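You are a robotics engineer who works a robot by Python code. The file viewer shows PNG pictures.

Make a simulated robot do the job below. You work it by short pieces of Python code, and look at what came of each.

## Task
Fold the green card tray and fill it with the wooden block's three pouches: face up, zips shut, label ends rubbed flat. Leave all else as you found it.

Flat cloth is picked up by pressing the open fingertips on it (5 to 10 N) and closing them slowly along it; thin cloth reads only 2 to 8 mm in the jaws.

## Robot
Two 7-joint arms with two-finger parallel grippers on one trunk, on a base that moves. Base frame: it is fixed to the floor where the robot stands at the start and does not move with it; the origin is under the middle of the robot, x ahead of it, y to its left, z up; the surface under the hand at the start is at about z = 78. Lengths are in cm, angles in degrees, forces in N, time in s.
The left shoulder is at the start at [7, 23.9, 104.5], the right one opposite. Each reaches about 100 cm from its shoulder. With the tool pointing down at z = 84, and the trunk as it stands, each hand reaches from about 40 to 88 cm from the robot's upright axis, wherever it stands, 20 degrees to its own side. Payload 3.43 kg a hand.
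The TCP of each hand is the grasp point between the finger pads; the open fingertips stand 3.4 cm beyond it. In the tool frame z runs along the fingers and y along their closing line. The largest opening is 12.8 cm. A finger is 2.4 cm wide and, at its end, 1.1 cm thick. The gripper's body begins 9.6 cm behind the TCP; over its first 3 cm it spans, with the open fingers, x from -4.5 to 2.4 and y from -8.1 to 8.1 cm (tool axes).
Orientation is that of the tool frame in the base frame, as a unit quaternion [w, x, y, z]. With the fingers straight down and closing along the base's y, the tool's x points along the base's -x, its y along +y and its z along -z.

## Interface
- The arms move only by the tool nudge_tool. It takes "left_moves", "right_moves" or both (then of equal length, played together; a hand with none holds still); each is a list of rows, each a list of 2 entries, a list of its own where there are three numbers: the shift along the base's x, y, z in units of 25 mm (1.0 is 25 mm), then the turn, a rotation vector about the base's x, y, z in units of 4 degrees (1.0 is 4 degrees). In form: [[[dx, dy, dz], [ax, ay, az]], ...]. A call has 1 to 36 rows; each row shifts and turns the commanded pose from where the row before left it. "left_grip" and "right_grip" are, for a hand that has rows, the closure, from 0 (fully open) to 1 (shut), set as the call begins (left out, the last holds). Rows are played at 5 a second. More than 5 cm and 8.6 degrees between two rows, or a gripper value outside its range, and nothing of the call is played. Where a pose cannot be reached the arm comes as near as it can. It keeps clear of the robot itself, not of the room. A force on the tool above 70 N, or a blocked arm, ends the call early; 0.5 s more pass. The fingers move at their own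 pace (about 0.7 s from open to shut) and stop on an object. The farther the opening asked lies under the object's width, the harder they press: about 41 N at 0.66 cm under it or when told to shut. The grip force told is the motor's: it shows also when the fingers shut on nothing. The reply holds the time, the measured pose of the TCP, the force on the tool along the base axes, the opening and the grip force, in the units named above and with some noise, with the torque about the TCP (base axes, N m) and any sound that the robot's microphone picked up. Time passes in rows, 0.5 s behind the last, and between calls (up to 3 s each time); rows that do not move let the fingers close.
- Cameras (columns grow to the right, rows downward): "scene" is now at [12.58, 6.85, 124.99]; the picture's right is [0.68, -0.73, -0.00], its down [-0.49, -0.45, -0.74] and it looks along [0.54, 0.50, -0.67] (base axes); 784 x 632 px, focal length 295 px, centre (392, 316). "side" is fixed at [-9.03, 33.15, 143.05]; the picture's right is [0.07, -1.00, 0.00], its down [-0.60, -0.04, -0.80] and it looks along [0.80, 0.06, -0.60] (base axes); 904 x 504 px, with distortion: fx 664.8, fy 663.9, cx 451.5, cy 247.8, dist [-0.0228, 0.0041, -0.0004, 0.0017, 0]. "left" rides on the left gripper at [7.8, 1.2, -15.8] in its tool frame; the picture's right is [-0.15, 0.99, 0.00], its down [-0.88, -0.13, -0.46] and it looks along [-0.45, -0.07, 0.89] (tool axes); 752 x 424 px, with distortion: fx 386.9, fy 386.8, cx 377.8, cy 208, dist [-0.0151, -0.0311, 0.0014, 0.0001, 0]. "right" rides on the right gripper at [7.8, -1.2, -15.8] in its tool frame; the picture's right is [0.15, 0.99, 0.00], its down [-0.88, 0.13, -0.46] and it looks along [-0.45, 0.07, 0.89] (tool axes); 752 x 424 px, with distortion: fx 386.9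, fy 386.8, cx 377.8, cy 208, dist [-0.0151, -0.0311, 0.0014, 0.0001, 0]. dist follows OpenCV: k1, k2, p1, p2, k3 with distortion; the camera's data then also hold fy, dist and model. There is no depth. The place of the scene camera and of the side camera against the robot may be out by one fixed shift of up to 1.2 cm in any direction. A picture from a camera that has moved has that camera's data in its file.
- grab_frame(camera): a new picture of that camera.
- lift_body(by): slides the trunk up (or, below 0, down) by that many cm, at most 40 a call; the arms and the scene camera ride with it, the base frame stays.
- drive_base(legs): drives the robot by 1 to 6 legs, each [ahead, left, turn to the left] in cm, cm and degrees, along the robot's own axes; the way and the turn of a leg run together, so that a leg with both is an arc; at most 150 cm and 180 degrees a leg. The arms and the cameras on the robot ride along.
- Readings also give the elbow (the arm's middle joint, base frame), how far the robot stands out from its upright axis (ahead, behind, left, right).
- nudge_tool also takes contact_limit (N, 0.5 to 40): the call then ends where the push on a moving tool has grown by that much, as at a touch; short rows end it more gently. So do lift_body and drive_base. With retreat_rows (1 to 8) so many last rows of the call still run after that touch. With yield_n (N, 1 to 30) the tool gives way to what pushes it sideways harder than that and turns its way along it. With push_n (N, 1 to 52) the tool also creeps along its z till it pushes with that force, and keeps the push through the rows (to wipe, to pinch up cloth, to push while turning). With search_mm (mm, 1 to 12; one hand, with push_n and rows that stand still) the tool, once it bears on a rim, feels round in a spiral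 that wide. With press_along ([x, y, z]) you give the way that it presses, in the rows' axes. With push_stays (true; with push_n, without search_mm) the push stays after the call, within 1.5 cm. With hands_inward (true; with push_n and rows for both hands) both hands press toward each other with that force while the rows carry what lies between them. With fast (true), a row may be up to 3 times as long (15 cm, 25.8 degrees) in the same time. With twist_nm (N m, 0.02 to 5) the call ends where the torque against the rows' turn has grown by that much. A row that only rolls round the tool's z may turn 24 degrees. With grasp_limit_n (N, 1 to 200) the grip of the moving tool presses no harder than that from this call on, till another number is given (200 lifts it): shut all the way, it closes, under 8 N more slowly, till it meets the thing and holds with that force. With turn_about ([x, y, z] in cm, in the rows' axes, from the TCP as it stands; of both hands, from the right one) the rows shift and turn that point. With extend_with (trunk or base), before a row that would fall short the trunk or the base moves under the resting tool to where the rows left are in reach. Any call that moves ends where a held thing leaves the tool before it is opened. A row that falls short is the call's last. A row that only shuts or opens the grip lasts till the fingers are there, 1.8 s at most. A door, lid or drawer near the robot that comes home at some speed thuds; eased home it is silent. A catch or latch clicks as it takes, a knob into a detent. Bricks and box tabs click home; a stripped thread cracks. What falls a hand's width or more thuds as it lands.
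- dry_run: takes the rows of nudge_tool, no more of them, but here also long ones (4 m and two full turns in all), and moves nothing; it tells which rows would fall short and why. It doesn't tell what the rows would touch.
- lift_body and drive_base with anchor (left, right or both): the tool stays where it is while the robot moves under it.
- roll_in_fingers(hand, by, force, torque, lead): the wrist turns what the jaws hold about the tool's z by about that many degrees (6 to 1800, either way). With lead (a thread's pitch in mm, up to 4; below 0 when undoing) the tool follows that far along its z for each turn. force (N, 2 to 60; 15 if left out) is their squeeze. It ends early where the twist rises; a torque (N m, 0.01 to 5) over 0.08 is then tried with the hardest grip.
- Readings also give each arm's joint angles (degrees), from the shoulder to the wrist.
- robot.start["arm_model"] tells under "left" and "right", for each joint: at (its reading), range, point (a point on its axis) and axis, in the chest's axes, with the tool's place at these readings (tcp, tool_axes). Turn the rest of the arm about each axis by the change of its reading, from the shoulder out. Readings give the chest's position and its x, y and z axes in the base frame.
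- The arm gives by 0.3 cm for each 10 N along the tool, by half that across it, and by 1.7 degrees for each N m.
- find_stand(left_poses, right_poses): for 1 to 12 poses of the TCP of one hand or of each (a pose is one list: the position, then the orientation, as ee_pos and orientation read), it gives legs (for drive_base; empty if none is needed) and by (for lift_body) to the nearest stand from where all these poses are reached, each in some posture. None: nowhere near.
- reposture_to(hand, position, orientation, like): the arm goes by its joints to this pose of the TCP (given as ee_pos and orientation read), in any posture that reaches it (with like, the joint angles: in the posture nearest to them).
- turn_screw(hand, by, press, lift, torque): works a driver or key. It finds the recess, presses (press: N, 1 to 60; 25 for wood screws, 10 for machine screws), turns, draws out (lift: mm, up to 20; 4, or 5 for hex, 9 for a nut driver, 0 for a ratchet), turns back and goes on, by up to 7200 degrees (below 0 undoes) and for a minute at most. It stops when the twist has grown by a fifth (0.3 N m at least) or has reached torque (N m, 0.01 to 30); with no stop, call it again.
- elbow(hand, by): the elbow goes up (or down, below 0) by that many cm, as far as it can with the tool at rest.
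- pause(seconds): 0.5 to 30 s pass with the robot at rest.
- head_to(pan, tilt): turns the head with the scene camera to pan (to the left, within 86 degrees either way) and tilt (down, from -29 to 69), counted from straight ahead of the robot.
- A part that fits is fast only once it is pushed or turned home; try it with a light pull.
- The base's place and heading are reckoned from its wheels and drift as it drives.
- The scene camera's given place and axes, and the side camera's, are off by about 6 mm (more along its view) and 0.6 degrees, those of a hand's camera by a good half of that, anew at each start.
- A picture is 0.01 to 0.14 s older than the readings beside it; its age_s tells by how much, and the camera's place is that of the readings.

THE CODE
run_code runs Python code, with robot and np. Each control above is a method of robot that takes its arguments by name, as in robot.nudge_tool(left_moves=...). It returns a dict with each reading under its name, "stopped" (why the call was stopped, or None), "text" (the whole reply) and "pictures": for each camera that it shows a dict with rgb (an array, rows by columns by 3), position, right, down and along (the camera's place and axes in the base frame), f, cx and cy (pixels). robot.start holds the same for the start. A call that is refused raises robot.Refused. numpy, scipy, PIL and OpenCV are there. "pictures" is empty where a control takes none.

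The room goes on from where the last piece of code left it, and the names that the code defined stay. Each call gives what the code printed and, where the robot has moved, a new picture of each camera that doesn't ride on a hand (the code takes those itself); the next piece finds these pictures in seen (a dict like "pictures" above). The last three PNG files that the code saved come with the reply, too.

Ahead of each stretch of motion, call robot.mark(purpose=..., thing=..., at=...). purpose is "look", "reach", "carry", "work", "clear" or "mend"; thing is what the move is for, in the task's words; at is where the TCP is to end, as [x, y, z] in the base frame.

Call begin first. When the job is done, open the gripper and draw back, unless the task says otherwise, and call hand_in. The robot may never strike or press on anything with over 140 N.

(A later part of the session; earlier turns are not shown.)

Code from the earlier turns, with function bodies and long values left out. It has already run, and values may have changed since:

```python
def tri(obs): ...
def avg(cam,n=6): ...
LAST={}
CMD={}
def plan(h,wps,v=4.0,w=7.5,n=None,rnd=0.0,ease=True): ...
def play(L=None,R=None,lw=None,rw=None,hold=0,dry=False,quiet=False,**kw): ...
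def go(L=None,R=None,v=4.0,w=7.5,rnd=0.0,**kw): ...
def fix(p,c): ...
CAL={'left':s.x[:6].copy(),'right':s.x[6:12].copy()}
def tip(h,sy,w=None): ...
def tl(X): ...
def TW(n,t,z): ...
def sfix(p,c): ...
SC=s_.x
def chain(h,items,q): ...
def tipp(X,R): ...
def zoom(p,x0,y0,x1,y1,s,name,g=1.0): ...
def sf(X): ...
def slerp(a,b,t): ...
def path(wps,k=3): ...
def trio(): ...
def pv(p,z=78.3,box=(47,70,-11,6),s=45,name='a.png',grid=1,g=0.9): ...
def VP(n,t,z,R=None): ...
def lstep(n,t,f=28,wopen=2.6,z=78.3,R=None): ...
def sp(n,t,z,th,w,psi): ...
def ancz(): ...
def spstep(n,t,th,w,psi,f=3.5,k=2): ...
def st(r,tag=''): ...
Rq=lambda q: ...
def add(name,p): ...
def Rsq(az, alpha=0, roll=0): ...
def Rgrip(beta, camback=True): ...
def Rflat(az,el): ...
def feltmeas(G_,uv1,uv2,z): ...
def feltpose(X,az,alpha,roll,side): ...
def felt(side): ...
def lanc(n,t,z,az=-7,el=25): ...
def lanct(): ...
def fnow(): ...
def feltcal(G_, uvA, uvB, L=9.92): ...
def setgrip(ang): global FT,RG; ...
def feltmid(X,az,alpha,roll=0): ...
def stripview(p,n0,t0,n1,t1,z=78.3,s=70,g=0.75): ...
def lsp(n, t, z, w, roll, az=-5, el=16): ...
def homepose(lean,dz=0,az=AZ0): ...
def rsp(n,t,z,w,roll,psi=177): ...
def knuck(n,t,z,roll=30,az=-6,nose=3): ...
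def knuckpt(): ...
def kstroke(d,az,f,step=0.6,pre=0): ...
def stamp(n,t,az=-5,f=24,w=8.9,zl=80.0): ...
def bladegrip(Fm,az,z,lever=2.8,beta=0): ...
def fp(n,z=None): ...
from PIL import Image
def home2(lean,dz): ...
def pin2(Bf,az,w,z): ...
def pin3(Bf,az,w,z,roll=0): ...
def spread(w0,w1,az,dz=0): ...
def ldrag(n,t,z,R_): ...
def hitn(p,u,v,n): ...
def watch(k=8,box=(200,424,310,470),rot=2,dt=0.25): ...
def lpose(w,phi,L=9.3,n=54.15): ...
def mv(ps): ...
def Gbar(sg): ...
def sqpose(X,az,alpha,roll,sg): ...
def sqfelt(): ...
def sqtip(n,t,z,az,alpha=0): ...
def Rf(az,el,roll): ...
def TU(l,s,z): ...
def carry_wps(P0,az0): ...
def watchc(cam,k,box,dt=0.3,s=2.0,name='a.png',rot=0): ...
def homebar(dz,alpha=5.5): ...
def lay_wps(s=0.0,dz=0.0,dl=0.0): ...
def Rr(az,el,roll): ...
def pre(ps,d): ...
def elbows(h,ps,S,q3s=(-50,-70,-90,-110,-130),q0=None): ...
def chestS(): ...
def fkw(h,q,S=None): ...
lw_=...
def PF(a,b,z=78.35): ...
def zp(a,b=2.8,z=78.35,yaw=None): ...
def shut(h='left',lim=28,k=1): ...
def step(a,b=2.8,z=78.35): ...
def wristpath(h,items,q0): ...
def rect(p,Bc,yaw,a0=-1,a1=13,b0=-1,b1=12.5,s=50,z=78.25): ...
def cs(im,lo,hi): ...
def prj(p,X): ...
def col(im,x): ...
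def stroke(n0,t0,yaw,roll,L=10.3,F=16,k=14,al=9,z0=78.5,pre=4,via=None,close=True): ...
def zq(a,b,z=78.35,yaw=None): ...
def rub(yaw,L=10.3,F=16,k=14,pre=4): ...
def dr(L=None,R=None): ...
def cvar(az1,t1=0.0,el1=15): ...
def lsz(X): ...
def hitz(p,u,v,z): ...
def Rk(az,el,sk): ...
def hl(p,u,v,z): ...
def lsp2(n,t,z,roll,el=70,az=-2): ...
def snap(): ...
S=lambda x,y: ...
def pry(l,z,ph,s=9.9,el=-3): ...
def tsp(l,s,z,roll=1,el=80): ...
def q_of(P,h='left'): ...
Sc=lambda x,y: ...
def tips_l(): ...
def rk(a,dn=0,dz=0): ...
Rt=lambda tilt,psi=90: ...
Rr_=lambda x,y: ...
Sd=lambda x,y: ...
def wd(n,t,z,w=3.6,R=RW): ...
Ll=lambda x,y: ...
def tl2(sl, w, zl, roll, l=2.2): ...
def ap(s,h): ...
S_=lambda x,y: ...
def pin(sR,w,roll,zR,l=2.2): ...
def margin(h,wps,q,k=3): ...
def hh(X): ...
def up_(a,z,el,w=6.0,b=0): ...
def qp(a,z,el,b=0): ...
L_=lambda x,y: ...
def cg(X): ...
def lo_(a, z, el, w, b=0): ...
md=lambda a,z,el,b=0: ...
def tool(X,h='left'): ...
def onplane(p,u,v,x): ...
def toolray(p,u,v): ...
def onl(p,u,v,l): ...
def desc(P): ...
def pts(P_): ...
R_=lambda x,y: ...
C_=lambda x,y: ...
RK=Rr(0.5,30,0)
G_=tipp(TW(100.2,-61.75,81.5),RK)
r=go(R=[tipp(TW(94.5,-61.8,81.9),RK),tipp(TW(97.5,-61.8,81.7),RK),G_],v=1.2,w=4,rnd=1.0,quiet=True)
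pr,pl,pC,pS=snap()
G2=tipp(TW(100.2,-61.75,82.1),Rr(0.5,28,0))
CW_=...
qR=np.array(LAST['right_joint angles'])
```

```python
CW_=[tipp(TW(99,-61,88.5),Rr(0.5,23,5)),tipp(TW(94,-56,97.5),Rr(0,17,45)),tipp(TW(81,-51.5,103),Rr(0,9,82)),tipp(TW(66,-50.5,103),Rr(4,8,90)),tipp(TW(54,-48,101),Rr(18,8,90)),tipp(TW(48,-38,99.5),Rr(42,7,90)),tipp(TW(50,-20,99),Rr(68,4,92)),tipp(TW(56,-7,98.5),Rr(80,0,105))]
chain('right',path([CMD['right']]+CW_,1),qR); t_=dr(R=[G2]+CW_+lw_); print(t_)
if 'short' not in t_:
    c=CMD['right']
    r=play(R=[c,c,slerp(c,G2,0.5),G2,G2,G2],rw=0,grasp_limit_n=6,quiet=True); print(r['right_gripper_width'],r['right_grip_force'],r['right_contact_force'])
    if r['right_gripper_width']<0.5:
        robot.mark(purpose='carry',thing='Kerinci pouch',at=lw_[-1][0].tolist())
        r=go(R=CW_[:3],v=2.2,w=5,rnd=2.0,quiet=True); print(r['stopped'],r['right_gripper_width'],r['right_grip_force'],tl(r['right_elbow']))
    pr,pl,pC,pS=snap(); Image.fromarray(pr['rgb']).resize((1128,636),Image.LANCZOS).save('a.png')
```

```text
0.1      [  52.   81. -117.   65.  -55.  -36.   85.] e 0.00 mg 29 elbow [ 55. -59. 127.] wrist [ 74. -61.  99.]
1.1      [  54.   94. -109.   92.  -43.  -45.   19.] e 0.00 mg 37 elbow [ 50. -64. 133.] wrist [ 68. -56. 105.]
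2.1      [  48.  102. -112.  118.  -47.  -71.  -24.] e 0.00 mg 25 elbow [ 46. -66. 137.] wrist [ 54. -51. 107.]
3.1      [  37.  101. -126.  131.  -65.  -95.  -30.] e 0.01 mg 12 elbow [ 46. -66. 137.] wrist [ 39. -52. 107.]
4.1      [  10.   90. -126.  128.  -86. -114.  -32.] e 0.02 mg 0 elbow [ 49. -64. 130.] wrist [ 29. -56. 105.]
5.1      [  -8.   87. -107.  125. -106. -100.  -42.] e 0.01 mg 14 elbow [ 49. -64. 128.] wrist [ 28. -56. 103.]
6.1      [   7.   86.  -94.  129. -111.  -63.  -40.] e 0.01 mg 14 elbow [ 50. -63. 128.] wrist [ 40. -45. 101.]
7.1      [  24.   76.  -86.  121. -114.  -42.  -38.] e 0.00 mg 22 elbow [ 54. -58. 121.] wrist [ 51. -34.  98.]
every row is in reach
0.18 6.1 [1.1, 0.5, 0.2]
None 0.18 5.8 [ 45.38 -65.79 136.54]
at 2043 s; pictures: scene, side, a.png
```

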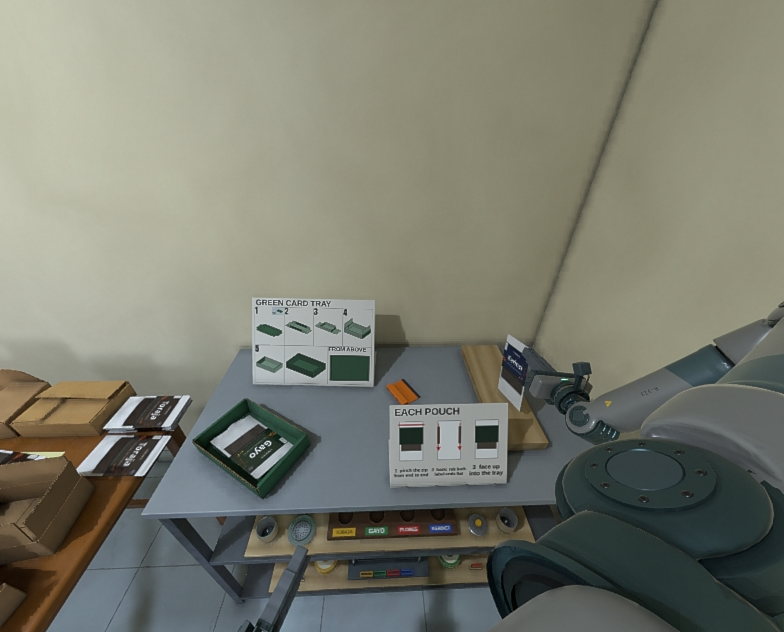

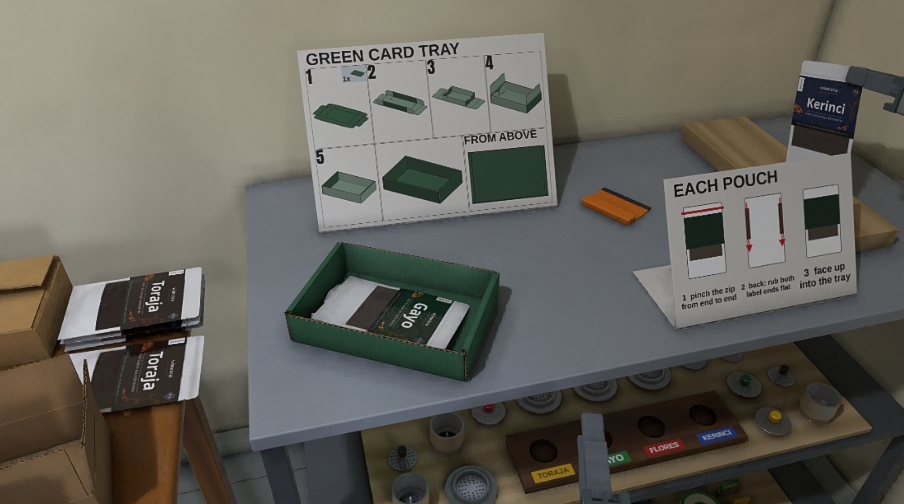

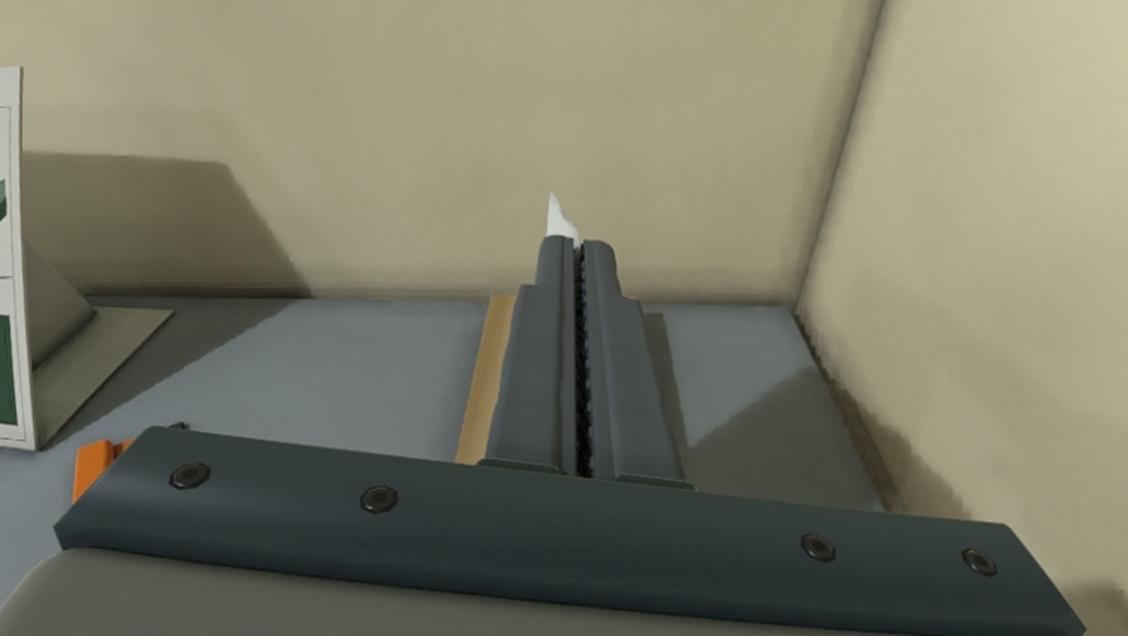

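```python
CW2=[tipp(TW(66,-51,102.5),Rr(10,10,90)),tipp(TW(55,-49.8,100.5),Rr(24,12,90)),tipp(TW(50.5,-45,100),Rr(35,11,90)),tipp(TW(48.5,-37,99),Rr(47,8,90)),tipp(TW(50,-20,99),Rr(68,4,92)),tipp(TW(56,-7,98.5),Rr(80,0,105))]
qR=np.array(LAST['right_joint angles']); chain('right',CW2 and path([CMD['right']]+CW2,1),qR); t_=dr(R=CW2+lw_); print(t_)
if 'short' not in t_:
    r=go(R=CW2,v=2.8,w=5,rnd=2.5,quiet=True); print(r['stopped'],r['right_gripper_width'],r['right_grip_force'],tl(r['right_elbow']))
    pr,pl,pC,pS=snap(); Image.fromarray(pl['rgb']).resize((1128,636),Image.LANCZOS).save('a.png')
```

```text
0.1      [  36.  104. -126.  127.  -70.  -88.  -25.] e 0.00 mg 16 elbow [ 45. -66. 139.] wrist [ 40. -56. 107.]
1.1      [  14.   96. -128.  123.  -89. -104.  -25.] e 0.01 mg 10 elbow [ 48. -65. 135.] wrist [ 31. -61. 106.]
2.1      [   8.   92. -126.  123. -100. -104.  -33.] e 0.01 mg 10 elbow [ 49. -64. 132.] wrist [ 29. -60. 105.]
3.1      [  10.   89. -123.  124. -107.  -95.  -40.] e 0.00 mg 19 elbow [ 49. -64. 130.] wrist [ 30. -57. 103.]
4.1      [  24.   86. -112.  129. -110.  -64.  -41.] e 0.01 mg 14 elbow [ 51. -62. 128.] wrist [ 40. -45. 101.]
5.1      [  39.   75. -104.  121. -111.  -46.  -41.] e 0.00 mg 22 elbow [ 56. -57. 123.] wrist [ 51. -34.  98.]
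every row is in reach
None 0.18 6.1 [ 54.83 -57.44 122.23]
at 2049 s; pictures: scene, side, a.png
```

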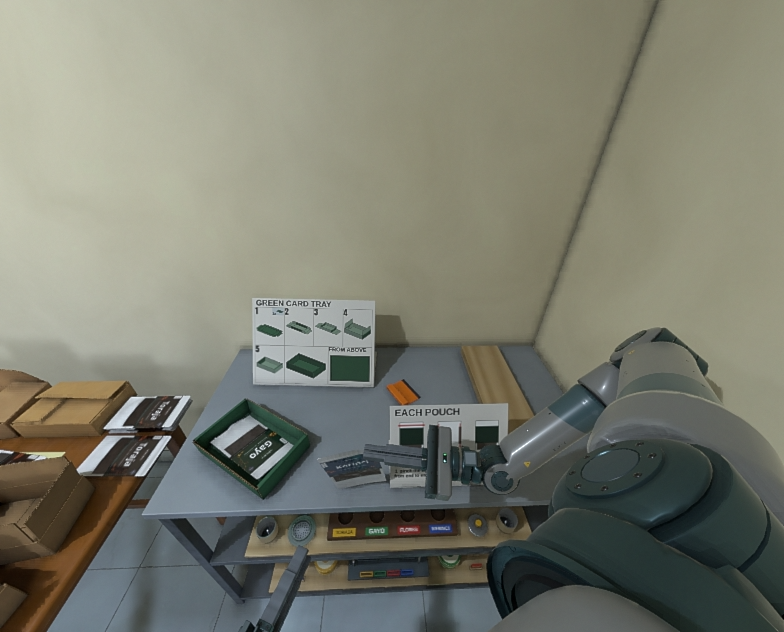

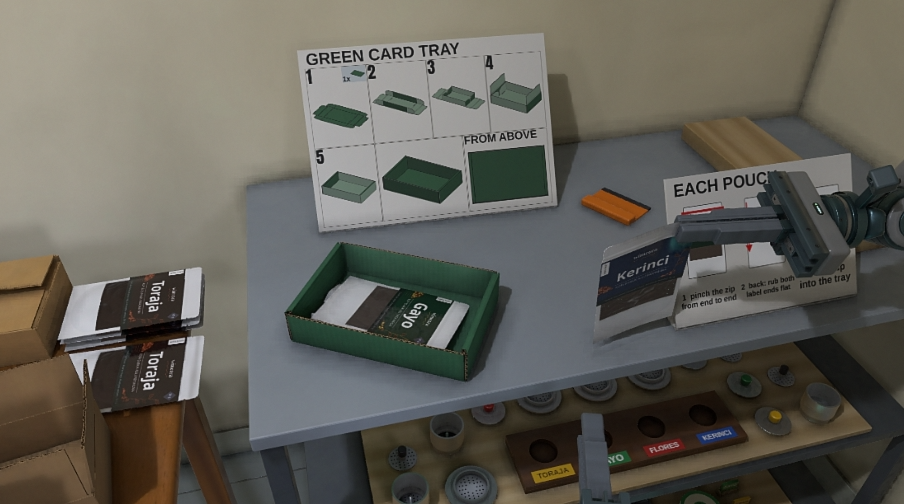

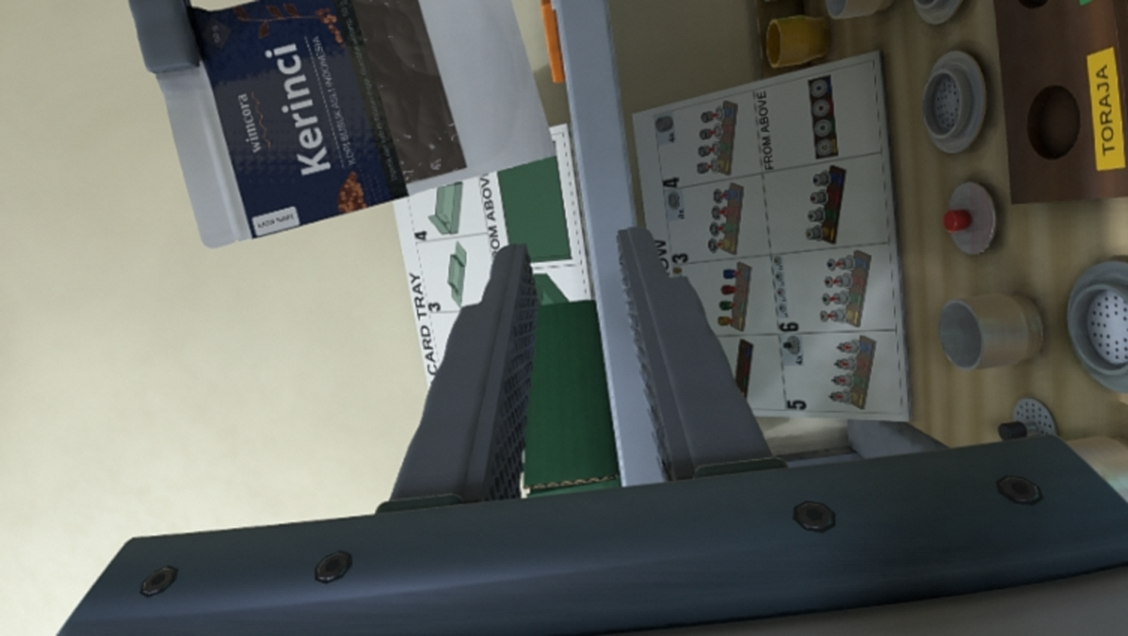

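```python
for nm,o in [('zip B',[(pl,203/1.5,249/1.5),(pS,602,249)]),('foot B',[(pl,556/1.5,157/1.5),(pS,593,342)]),('foot B',[(pl,556/1.5,157/1.5),(pC,336,487)]),('zip B',[(pl,203/1.5,249/1.5),(pC,317,458)])]:
    X_,e=tri(o); print(nm,tl(X_).round(1),tool(X_,'right'),e)
print(desc(CMD['right']))
```

```text
zip B [55.2  3.3 97.9] [ 0.13 -2.56  9.87] [0.41, 0.41]
foot B [58.4  0.6 79.3] [-18.79  -3.83   7.9 ] [0.15, 0.15]
foot B [58.1  0.6 79.3] [-18.66  -4.12   7.79] [0.04, 0.04]
zip B [54.9  2.7 97.8] [ 0.12 -2.76  9.24] [0.23, 0.23]
[56.  -7.  98.5] az 80 el 0 rollf -105
at 2049 s; pictures: none, as the robot has not moved
```

```python
LY=[tipp(TW(57.3,-5.3,96.8),Rr(82,0,125)),tipp(TW(55,-4.7,91),Rr(83,0,146)),tipp(TW(51.0,-4.5,84),Rr(84,0,166)),tipp(TW(49.9,-4.5,78.45),Rr(85,0,180))]
r=go(R=LY,v=1.7,w=5,rnd=1.5,hold=1,quiet=True); st(r); print(r['right_gripper_width'])
pr,pl,pC,pS=snap(); Image.fromarray(pl['rgb']).resize((1128,636),Image.LANCZOS).save('a.png')
zoom(pS,520,230,760,420,5,'b.png',0.9)
zoom(pC,300,430,420,550,8,'c.png',0.9)
```

```text
2053.4 L w 3.0 g 0.0 F [-0.38  0.12  0.4 ] | R F [0.85 0.36 0.  ] T [-0.01  0.03  0.02] [49.88 -4.63 78.41] [49.88 -4.63 78.59] None
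0.18
at 2053 s; pictures: scene, side, a.png, b.png, c.png
```

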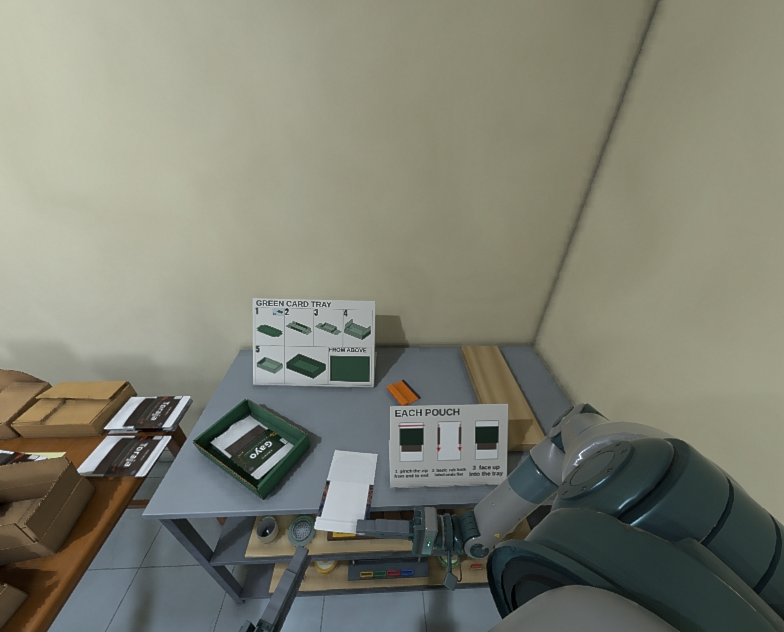

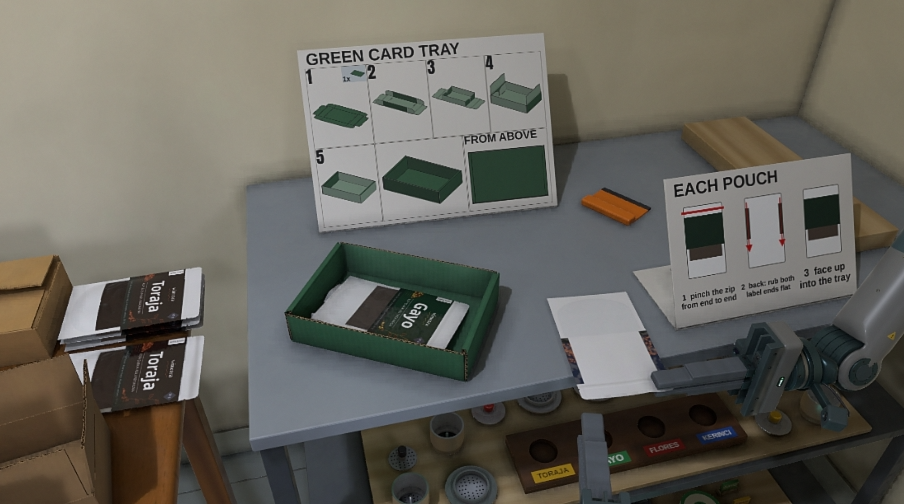

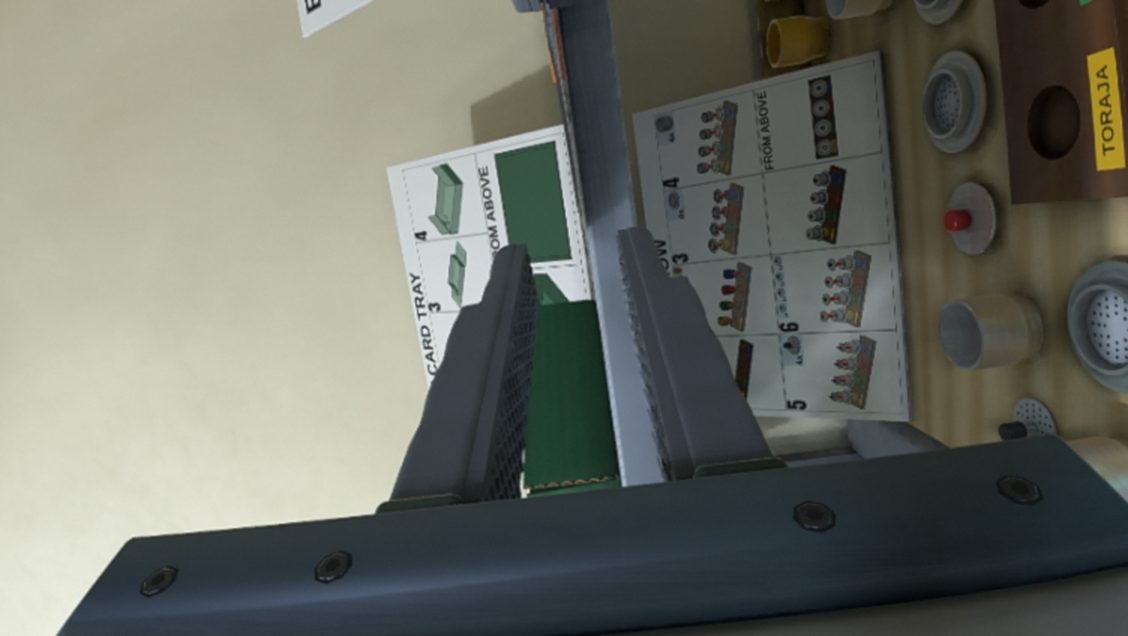

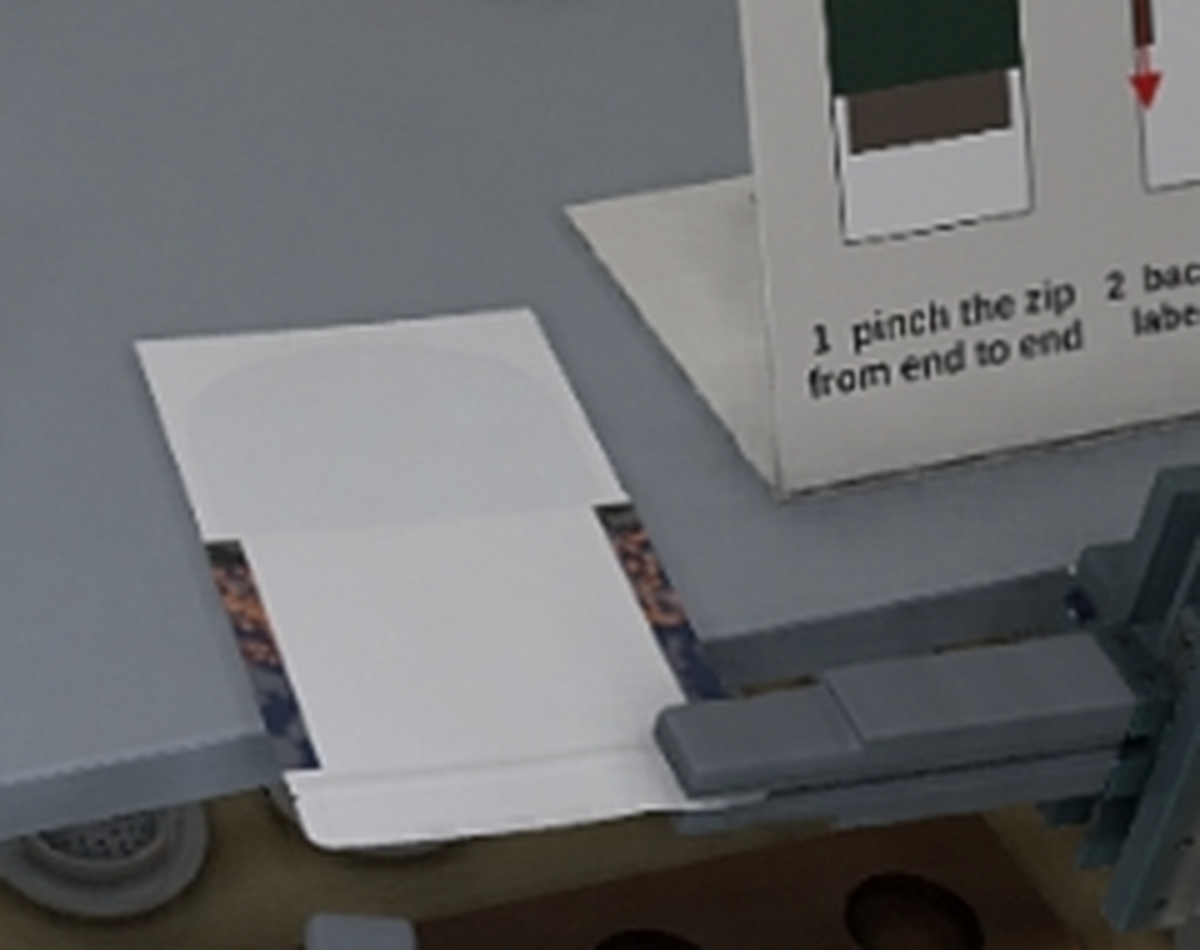

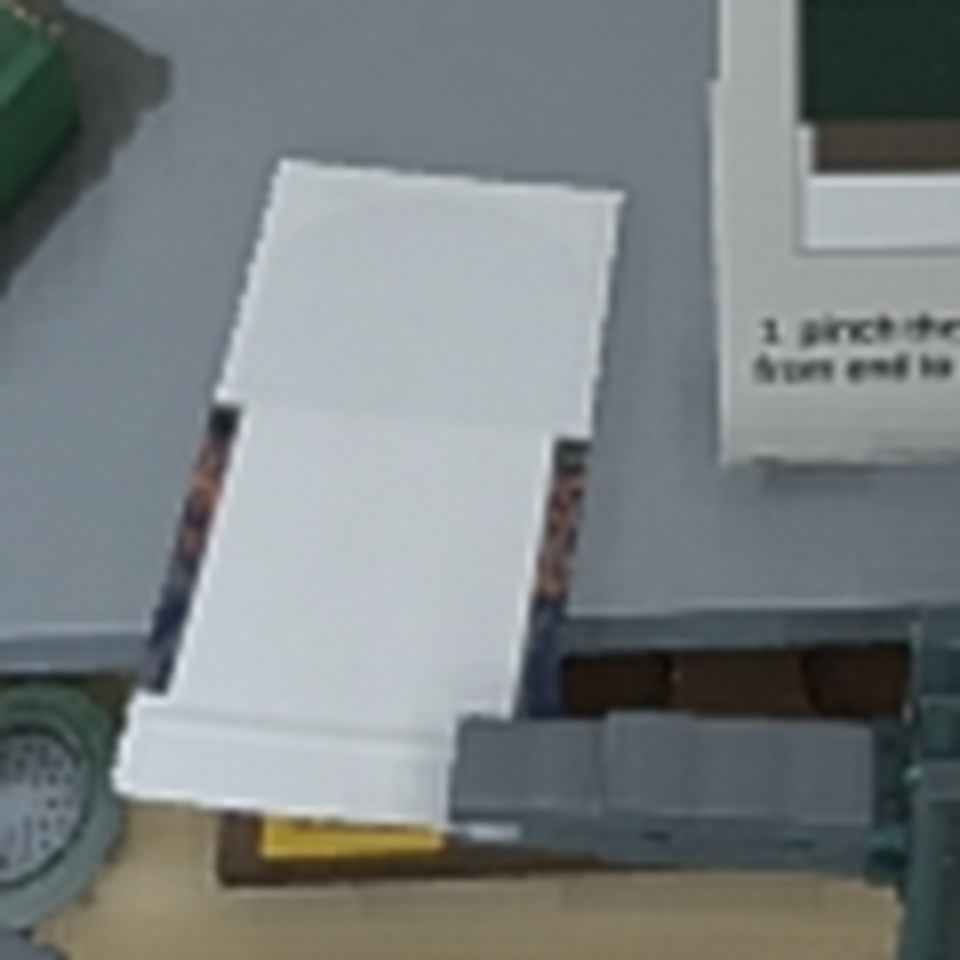

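```python
for nm,c_,s_ in [('B',(111,795),(312,852)),('footB',(281,158),(135,341)),('footA',(625,192),(531,307)),('labB0',(140,690),(283,772)),('labB1',(216,403),(203,542)),('labA1',(591,439),(633,503))]:
    print(nm,hitz(pC,300+c_[0]/8,430+c_[1]/8,78.3).round(2),hitz(pS,520+s_[0]/5,230+s_[1]/5,78.3).round(2))
print('edge',[hitz(pC,300+x/8,430+y/8,78.0).round(2) for x,y in [(50,633),(700,612)]],[hitz(pS,520+x/5,230+y/5,78.0).round(2) for x,y in [(100,760),(900,603)]])
print('right finger tip (top)',hitz(pC,300+452/8,430+760/8,79.5).round(2),hitz(pS,520+675/5,230+745/5,79.5).round(2),tl(tip('right',1)))
K0S=avg('side',8); K0C=avg('scene',8)
zoom(pl,330,0,430,200,5,'a.png',0.8)
```

```text
B [49.44  4.9  78.3 ] [50.2   5.65 78.3 ]
footB [69.12  2.2  78.3 ] [69.27  3.23 78.3 ]
footA [ 67.26 -10.09  78.3 ] [67.88 -8.73 78.3 ]
labB0 [52.14  4.5  78.3 ] [52.79  5.35 78.3 ]
labB1 [60.52  3.37 78.3 ] [61.    4.32 78.3 ]
labA1 [58.79 -8.9  78.3 ] [59.56 -7.81 78.3 ]
edge [array([53.96,  7.55, 78.  ]), array([ 53.62, -12.24,  78.  ])] [array([54.53,  9.61, 78.  ]), array([ 54.57, -13.21,  78.  ])]
right finger tip (top) [49.39 -4.96 79.5 ] [50.29 -4.02 79.5 ] [49.88 -4.63 78.59]
at 2053 s; pictures: a.png
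```

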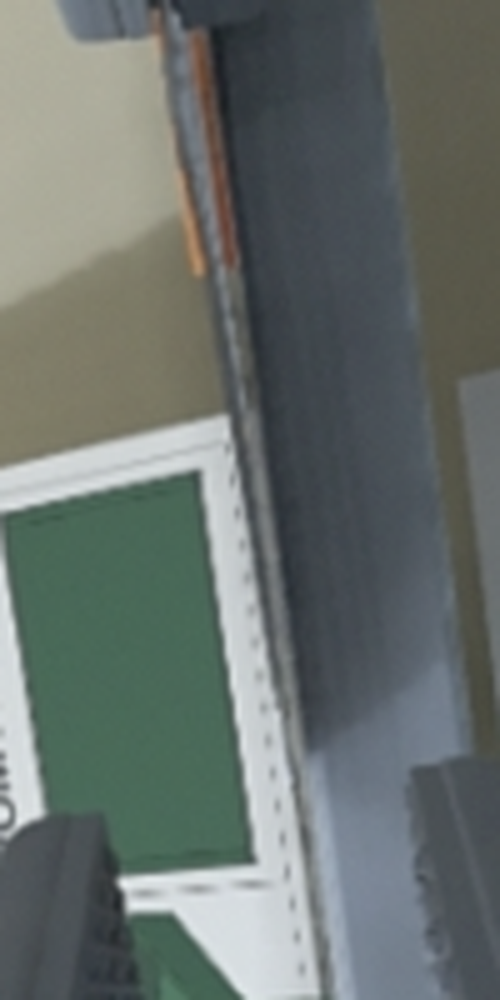

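```python
PB=np.array([49.92,5.17]); YAW=-7.5
robot.mark(purpose='reach',thing='zip of the Kerinci pouch',at=zp(1.1)[0].tolist())
r=go(L=[zp(1.1,-1.2),zp(1.1)],v=1.6,w=5,rnd=1.0,lw=2.0,quiet=True); st(r)
pl=fix(avg('left',4),CAL['left']); Z0=pl; zoom(pl,310,0,450,230,4,'a.png',0.7)
robot.mark(purpose='work',thing='zip of the Kerinci pouch',at=zp(10.8)[0].tolist())
r=shut(); st(r)
step(3.5); step(5.9)
pl=fix(avg('left',4),CAL['left']); zoom(pl,310,0,450,230,4,'b.png',0.7)
pS=robot.grab_frame(camera='side')['pictures']['side']; zoom(pS,520,230,760,420,4,'c.png',0.9)
```

```text
2055.2 L w 2.0 g 0.1 F [-1.18  1.22  0.7 ] | R F [-0.37 -0.51 -0.5 ] T [0.02 0.   0.01] [49.88 -4.66 78.43] [49.88 -4.66 78.61] None
 2056.3 L w 0.14 g 40.9 F [ 0.86 -0.28 -0.9 ] | R F [-0.35 -0.1  -0.9 ] T [0. 0. 0.] [49.88 -4.66 78.43] [49.88 -4.66 78.61] None
3.5 1.36  2058.9 L w 0.19 g 26.0 F [ 0.5   0.26 -0.2 ] | R F [-0.6   0.09 -0.7 ] T [-0.02  0.02  0.03] [49.87 -4.66 78.43] [49.87 -4.66 78.61] None
5.9 1.37  2061.3 L w 0.18 g 25.4 F [-0.28 -0.22  0.3 ] | R F [ 0.1  -0.66  0.7 ] T [-0.05 -0.   -0.03] [49.94 -4.68 78.37] [49.94 -4.68 78.55] None
at 2061 s; pictures: scene, side, a.png, b.png, c.png
```

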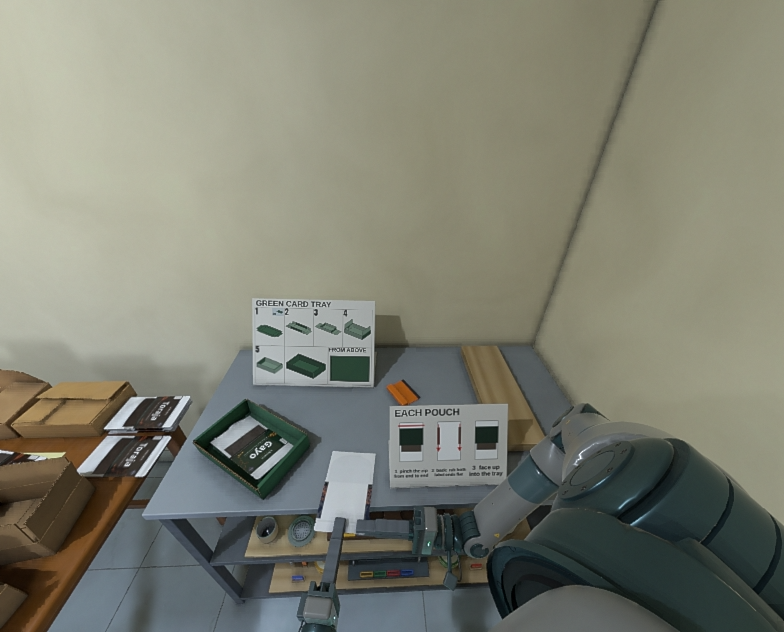

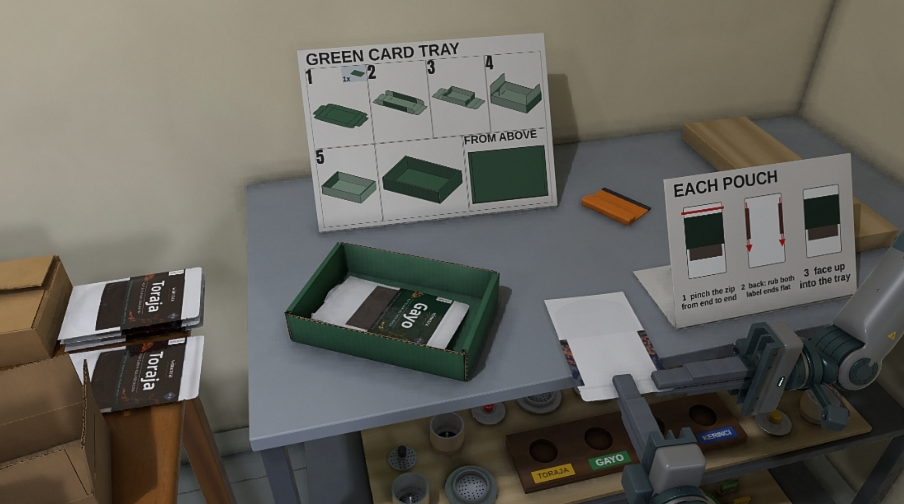

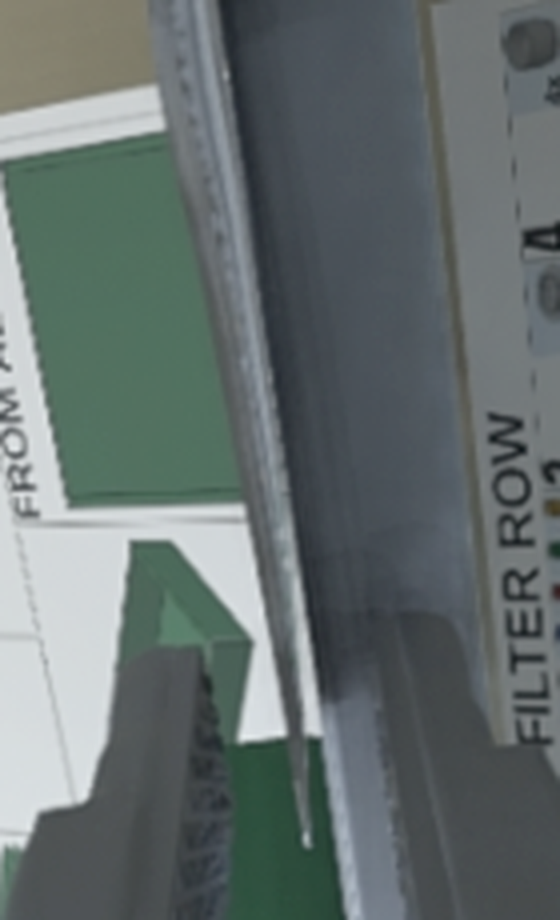

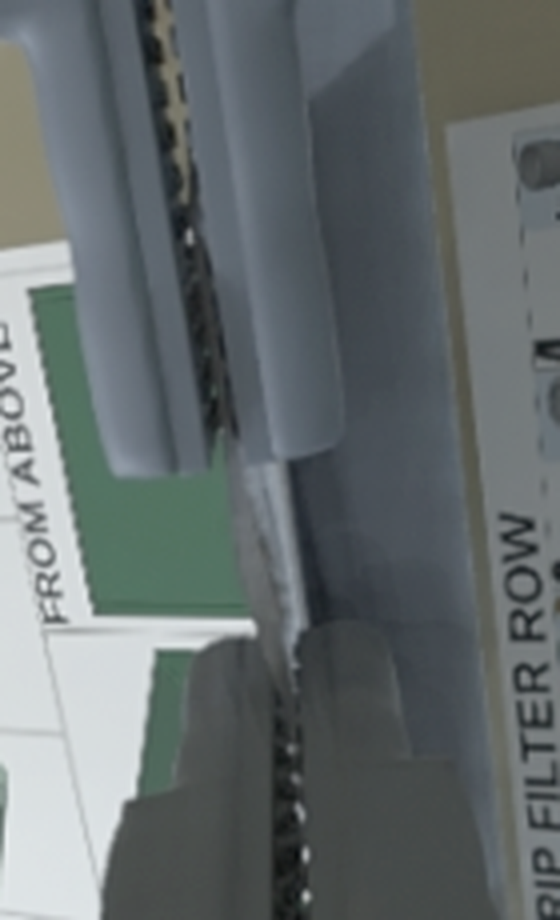

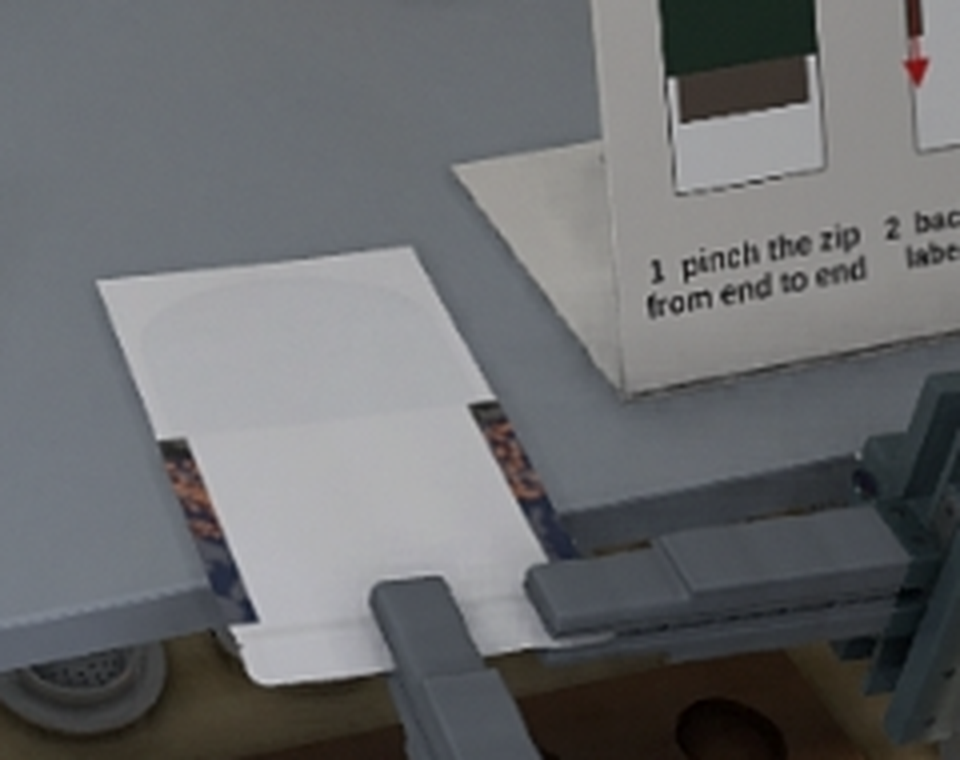

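```python
robot.mark(purpose='clear',thing='Kerinci pouch',at=tipp(TW(47.6,-9.8,78.6),Rr(85,0,180))[0].tolist())
c=CMD['right']; e=tipp(TW(47.6,-9.8,78.6),Rr(85,0,180))
r=play(R=[c,c]+plan('right',[tipp(TW(49.3,-8,78.5),Rr(85,0,180)),e],1.6,5,None,1.0),rw=1.5,quiet=True); st(r)
pl=fix(avg('left',4),CAL['left']); zoom(pl,310,0,450,230,4,'a.png',0.7)
pS=robot.grab_frame(camera='side')['pictures']['side']; zoom(pS,520,230,760,420,4,'c.png',0.9)
pr=fix(avg('right',4),CAL['right']); zoom(pr,250,0,520,300,3,'b.png',0.7)
```

```text
2063.8 L w 0.17 g 25.5 F [-0.51  0.06 -0.2 ] | R F [-0.51  0.06  0.7 ] T [-0.04  0.03 -0.02] [47.73 -9.89 77.85] [47.73 -9.89 79.34] None
at 2064 s; pictures: scene, side, a.png, c.png, b.png
```

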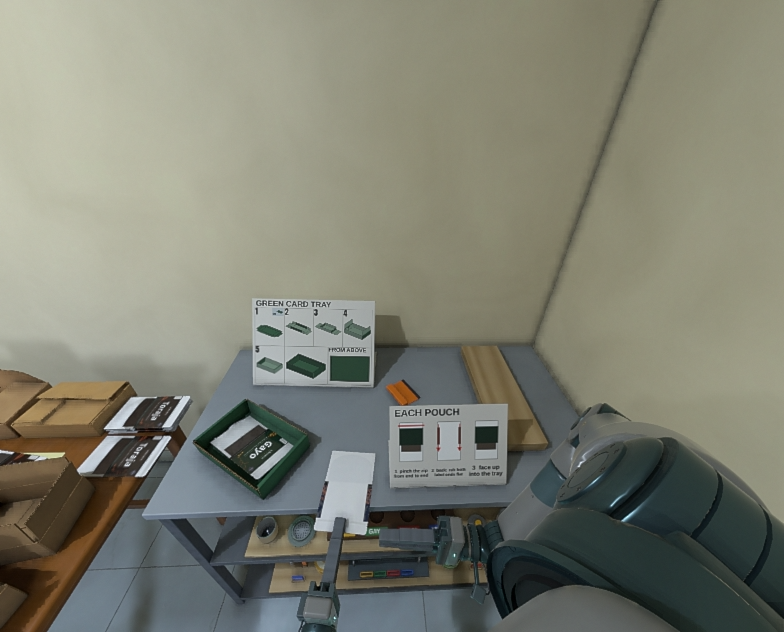

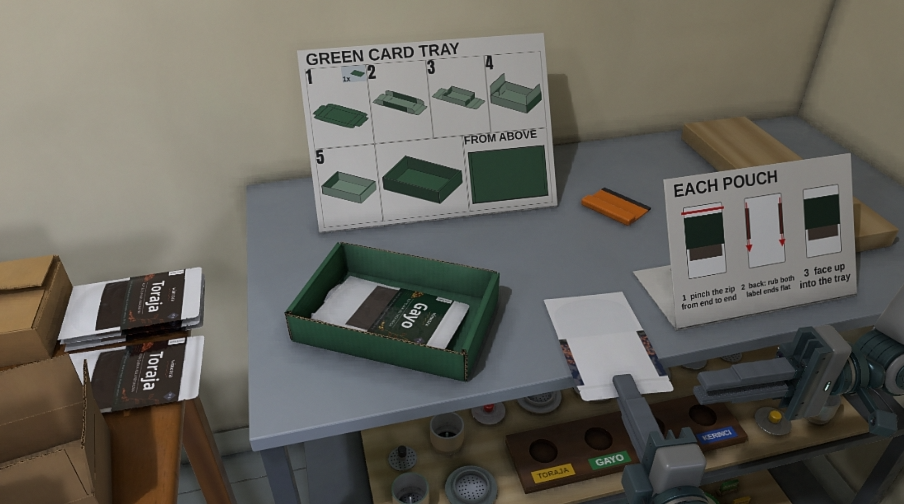

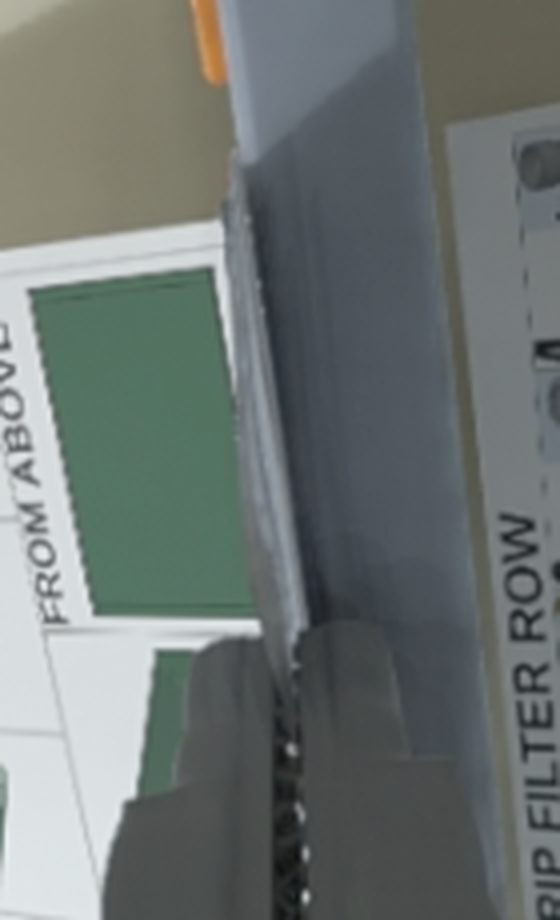

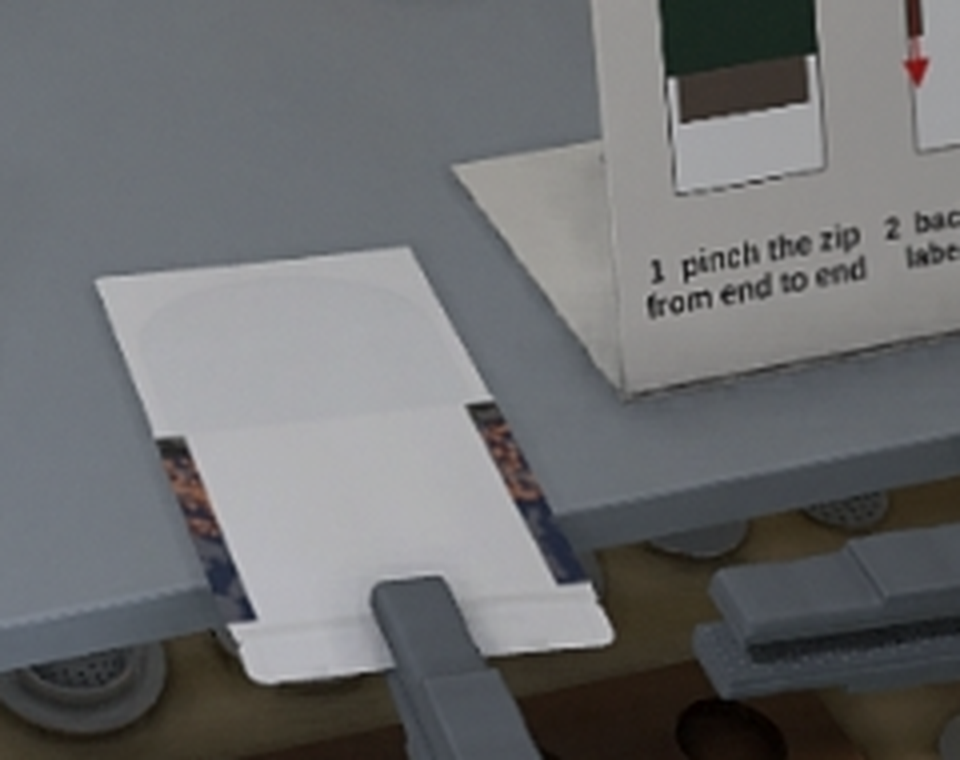

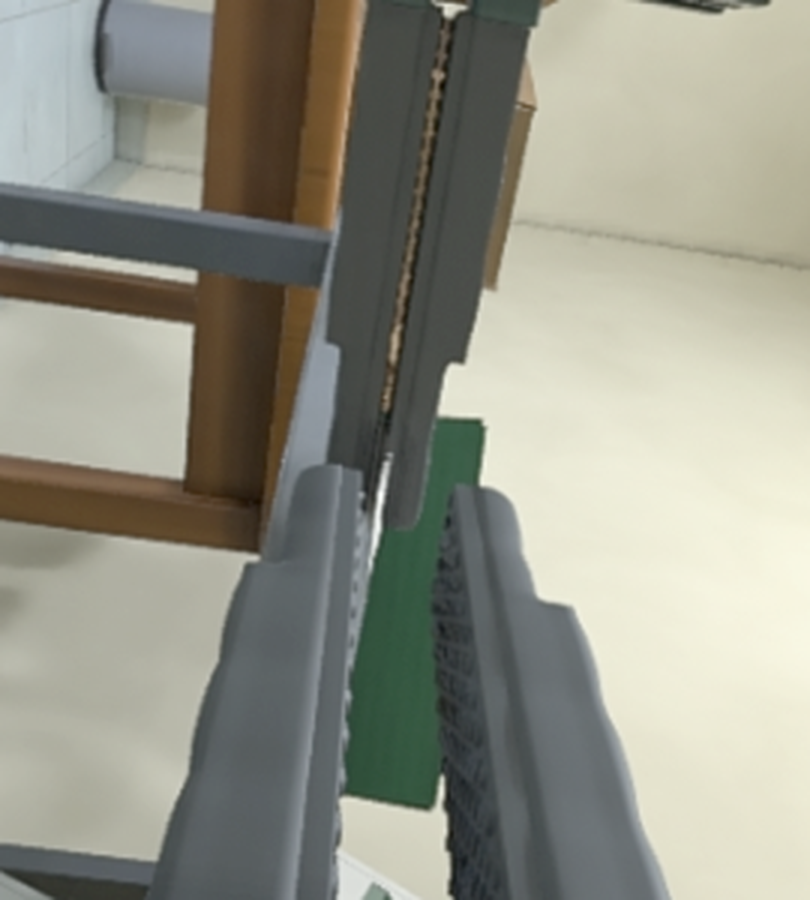

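```python
robot.mark(purpose='work',thing='zip of the Kerinci pouch',at=zp(10.8)[0].tolist())
step(8.3)
pl=fix(avg('left',4),CAL['left']); zoom(pl,310,0,450,230,4,'a.png',0.7)
step(10.7)
pS=avg('side',5); zoom(pS,520,230,760,420,5,'c.png',0.9)
pC=sfix(avg('scene',5),SC); zoom(pC,300,430,420,550,8,'b.png',0.9)
```

```text
8.3 1.26  2066.2 L w 0.18 g 26.0 F [-0.43 -1.02  1.1 ] | R F [0.21 0.98 1.3 ] T [-0.02 -0.02  0.02] [47.73 -9.88 77.83] [47.73 -9.88 79.32] None
10.7 1.36  2068.7 L w 0.11 g 40.5 F [-0.3   1.04 -0.1 ] | R F [ 0.51 -0.06 -0.1 ] T [ 0.01 -0.    0.01] [47.72 -9.88 77.84] [47.72 -9.88 79.33] None
at 2069 s; pictures: scene, side, a.png, c.png, b.png
```

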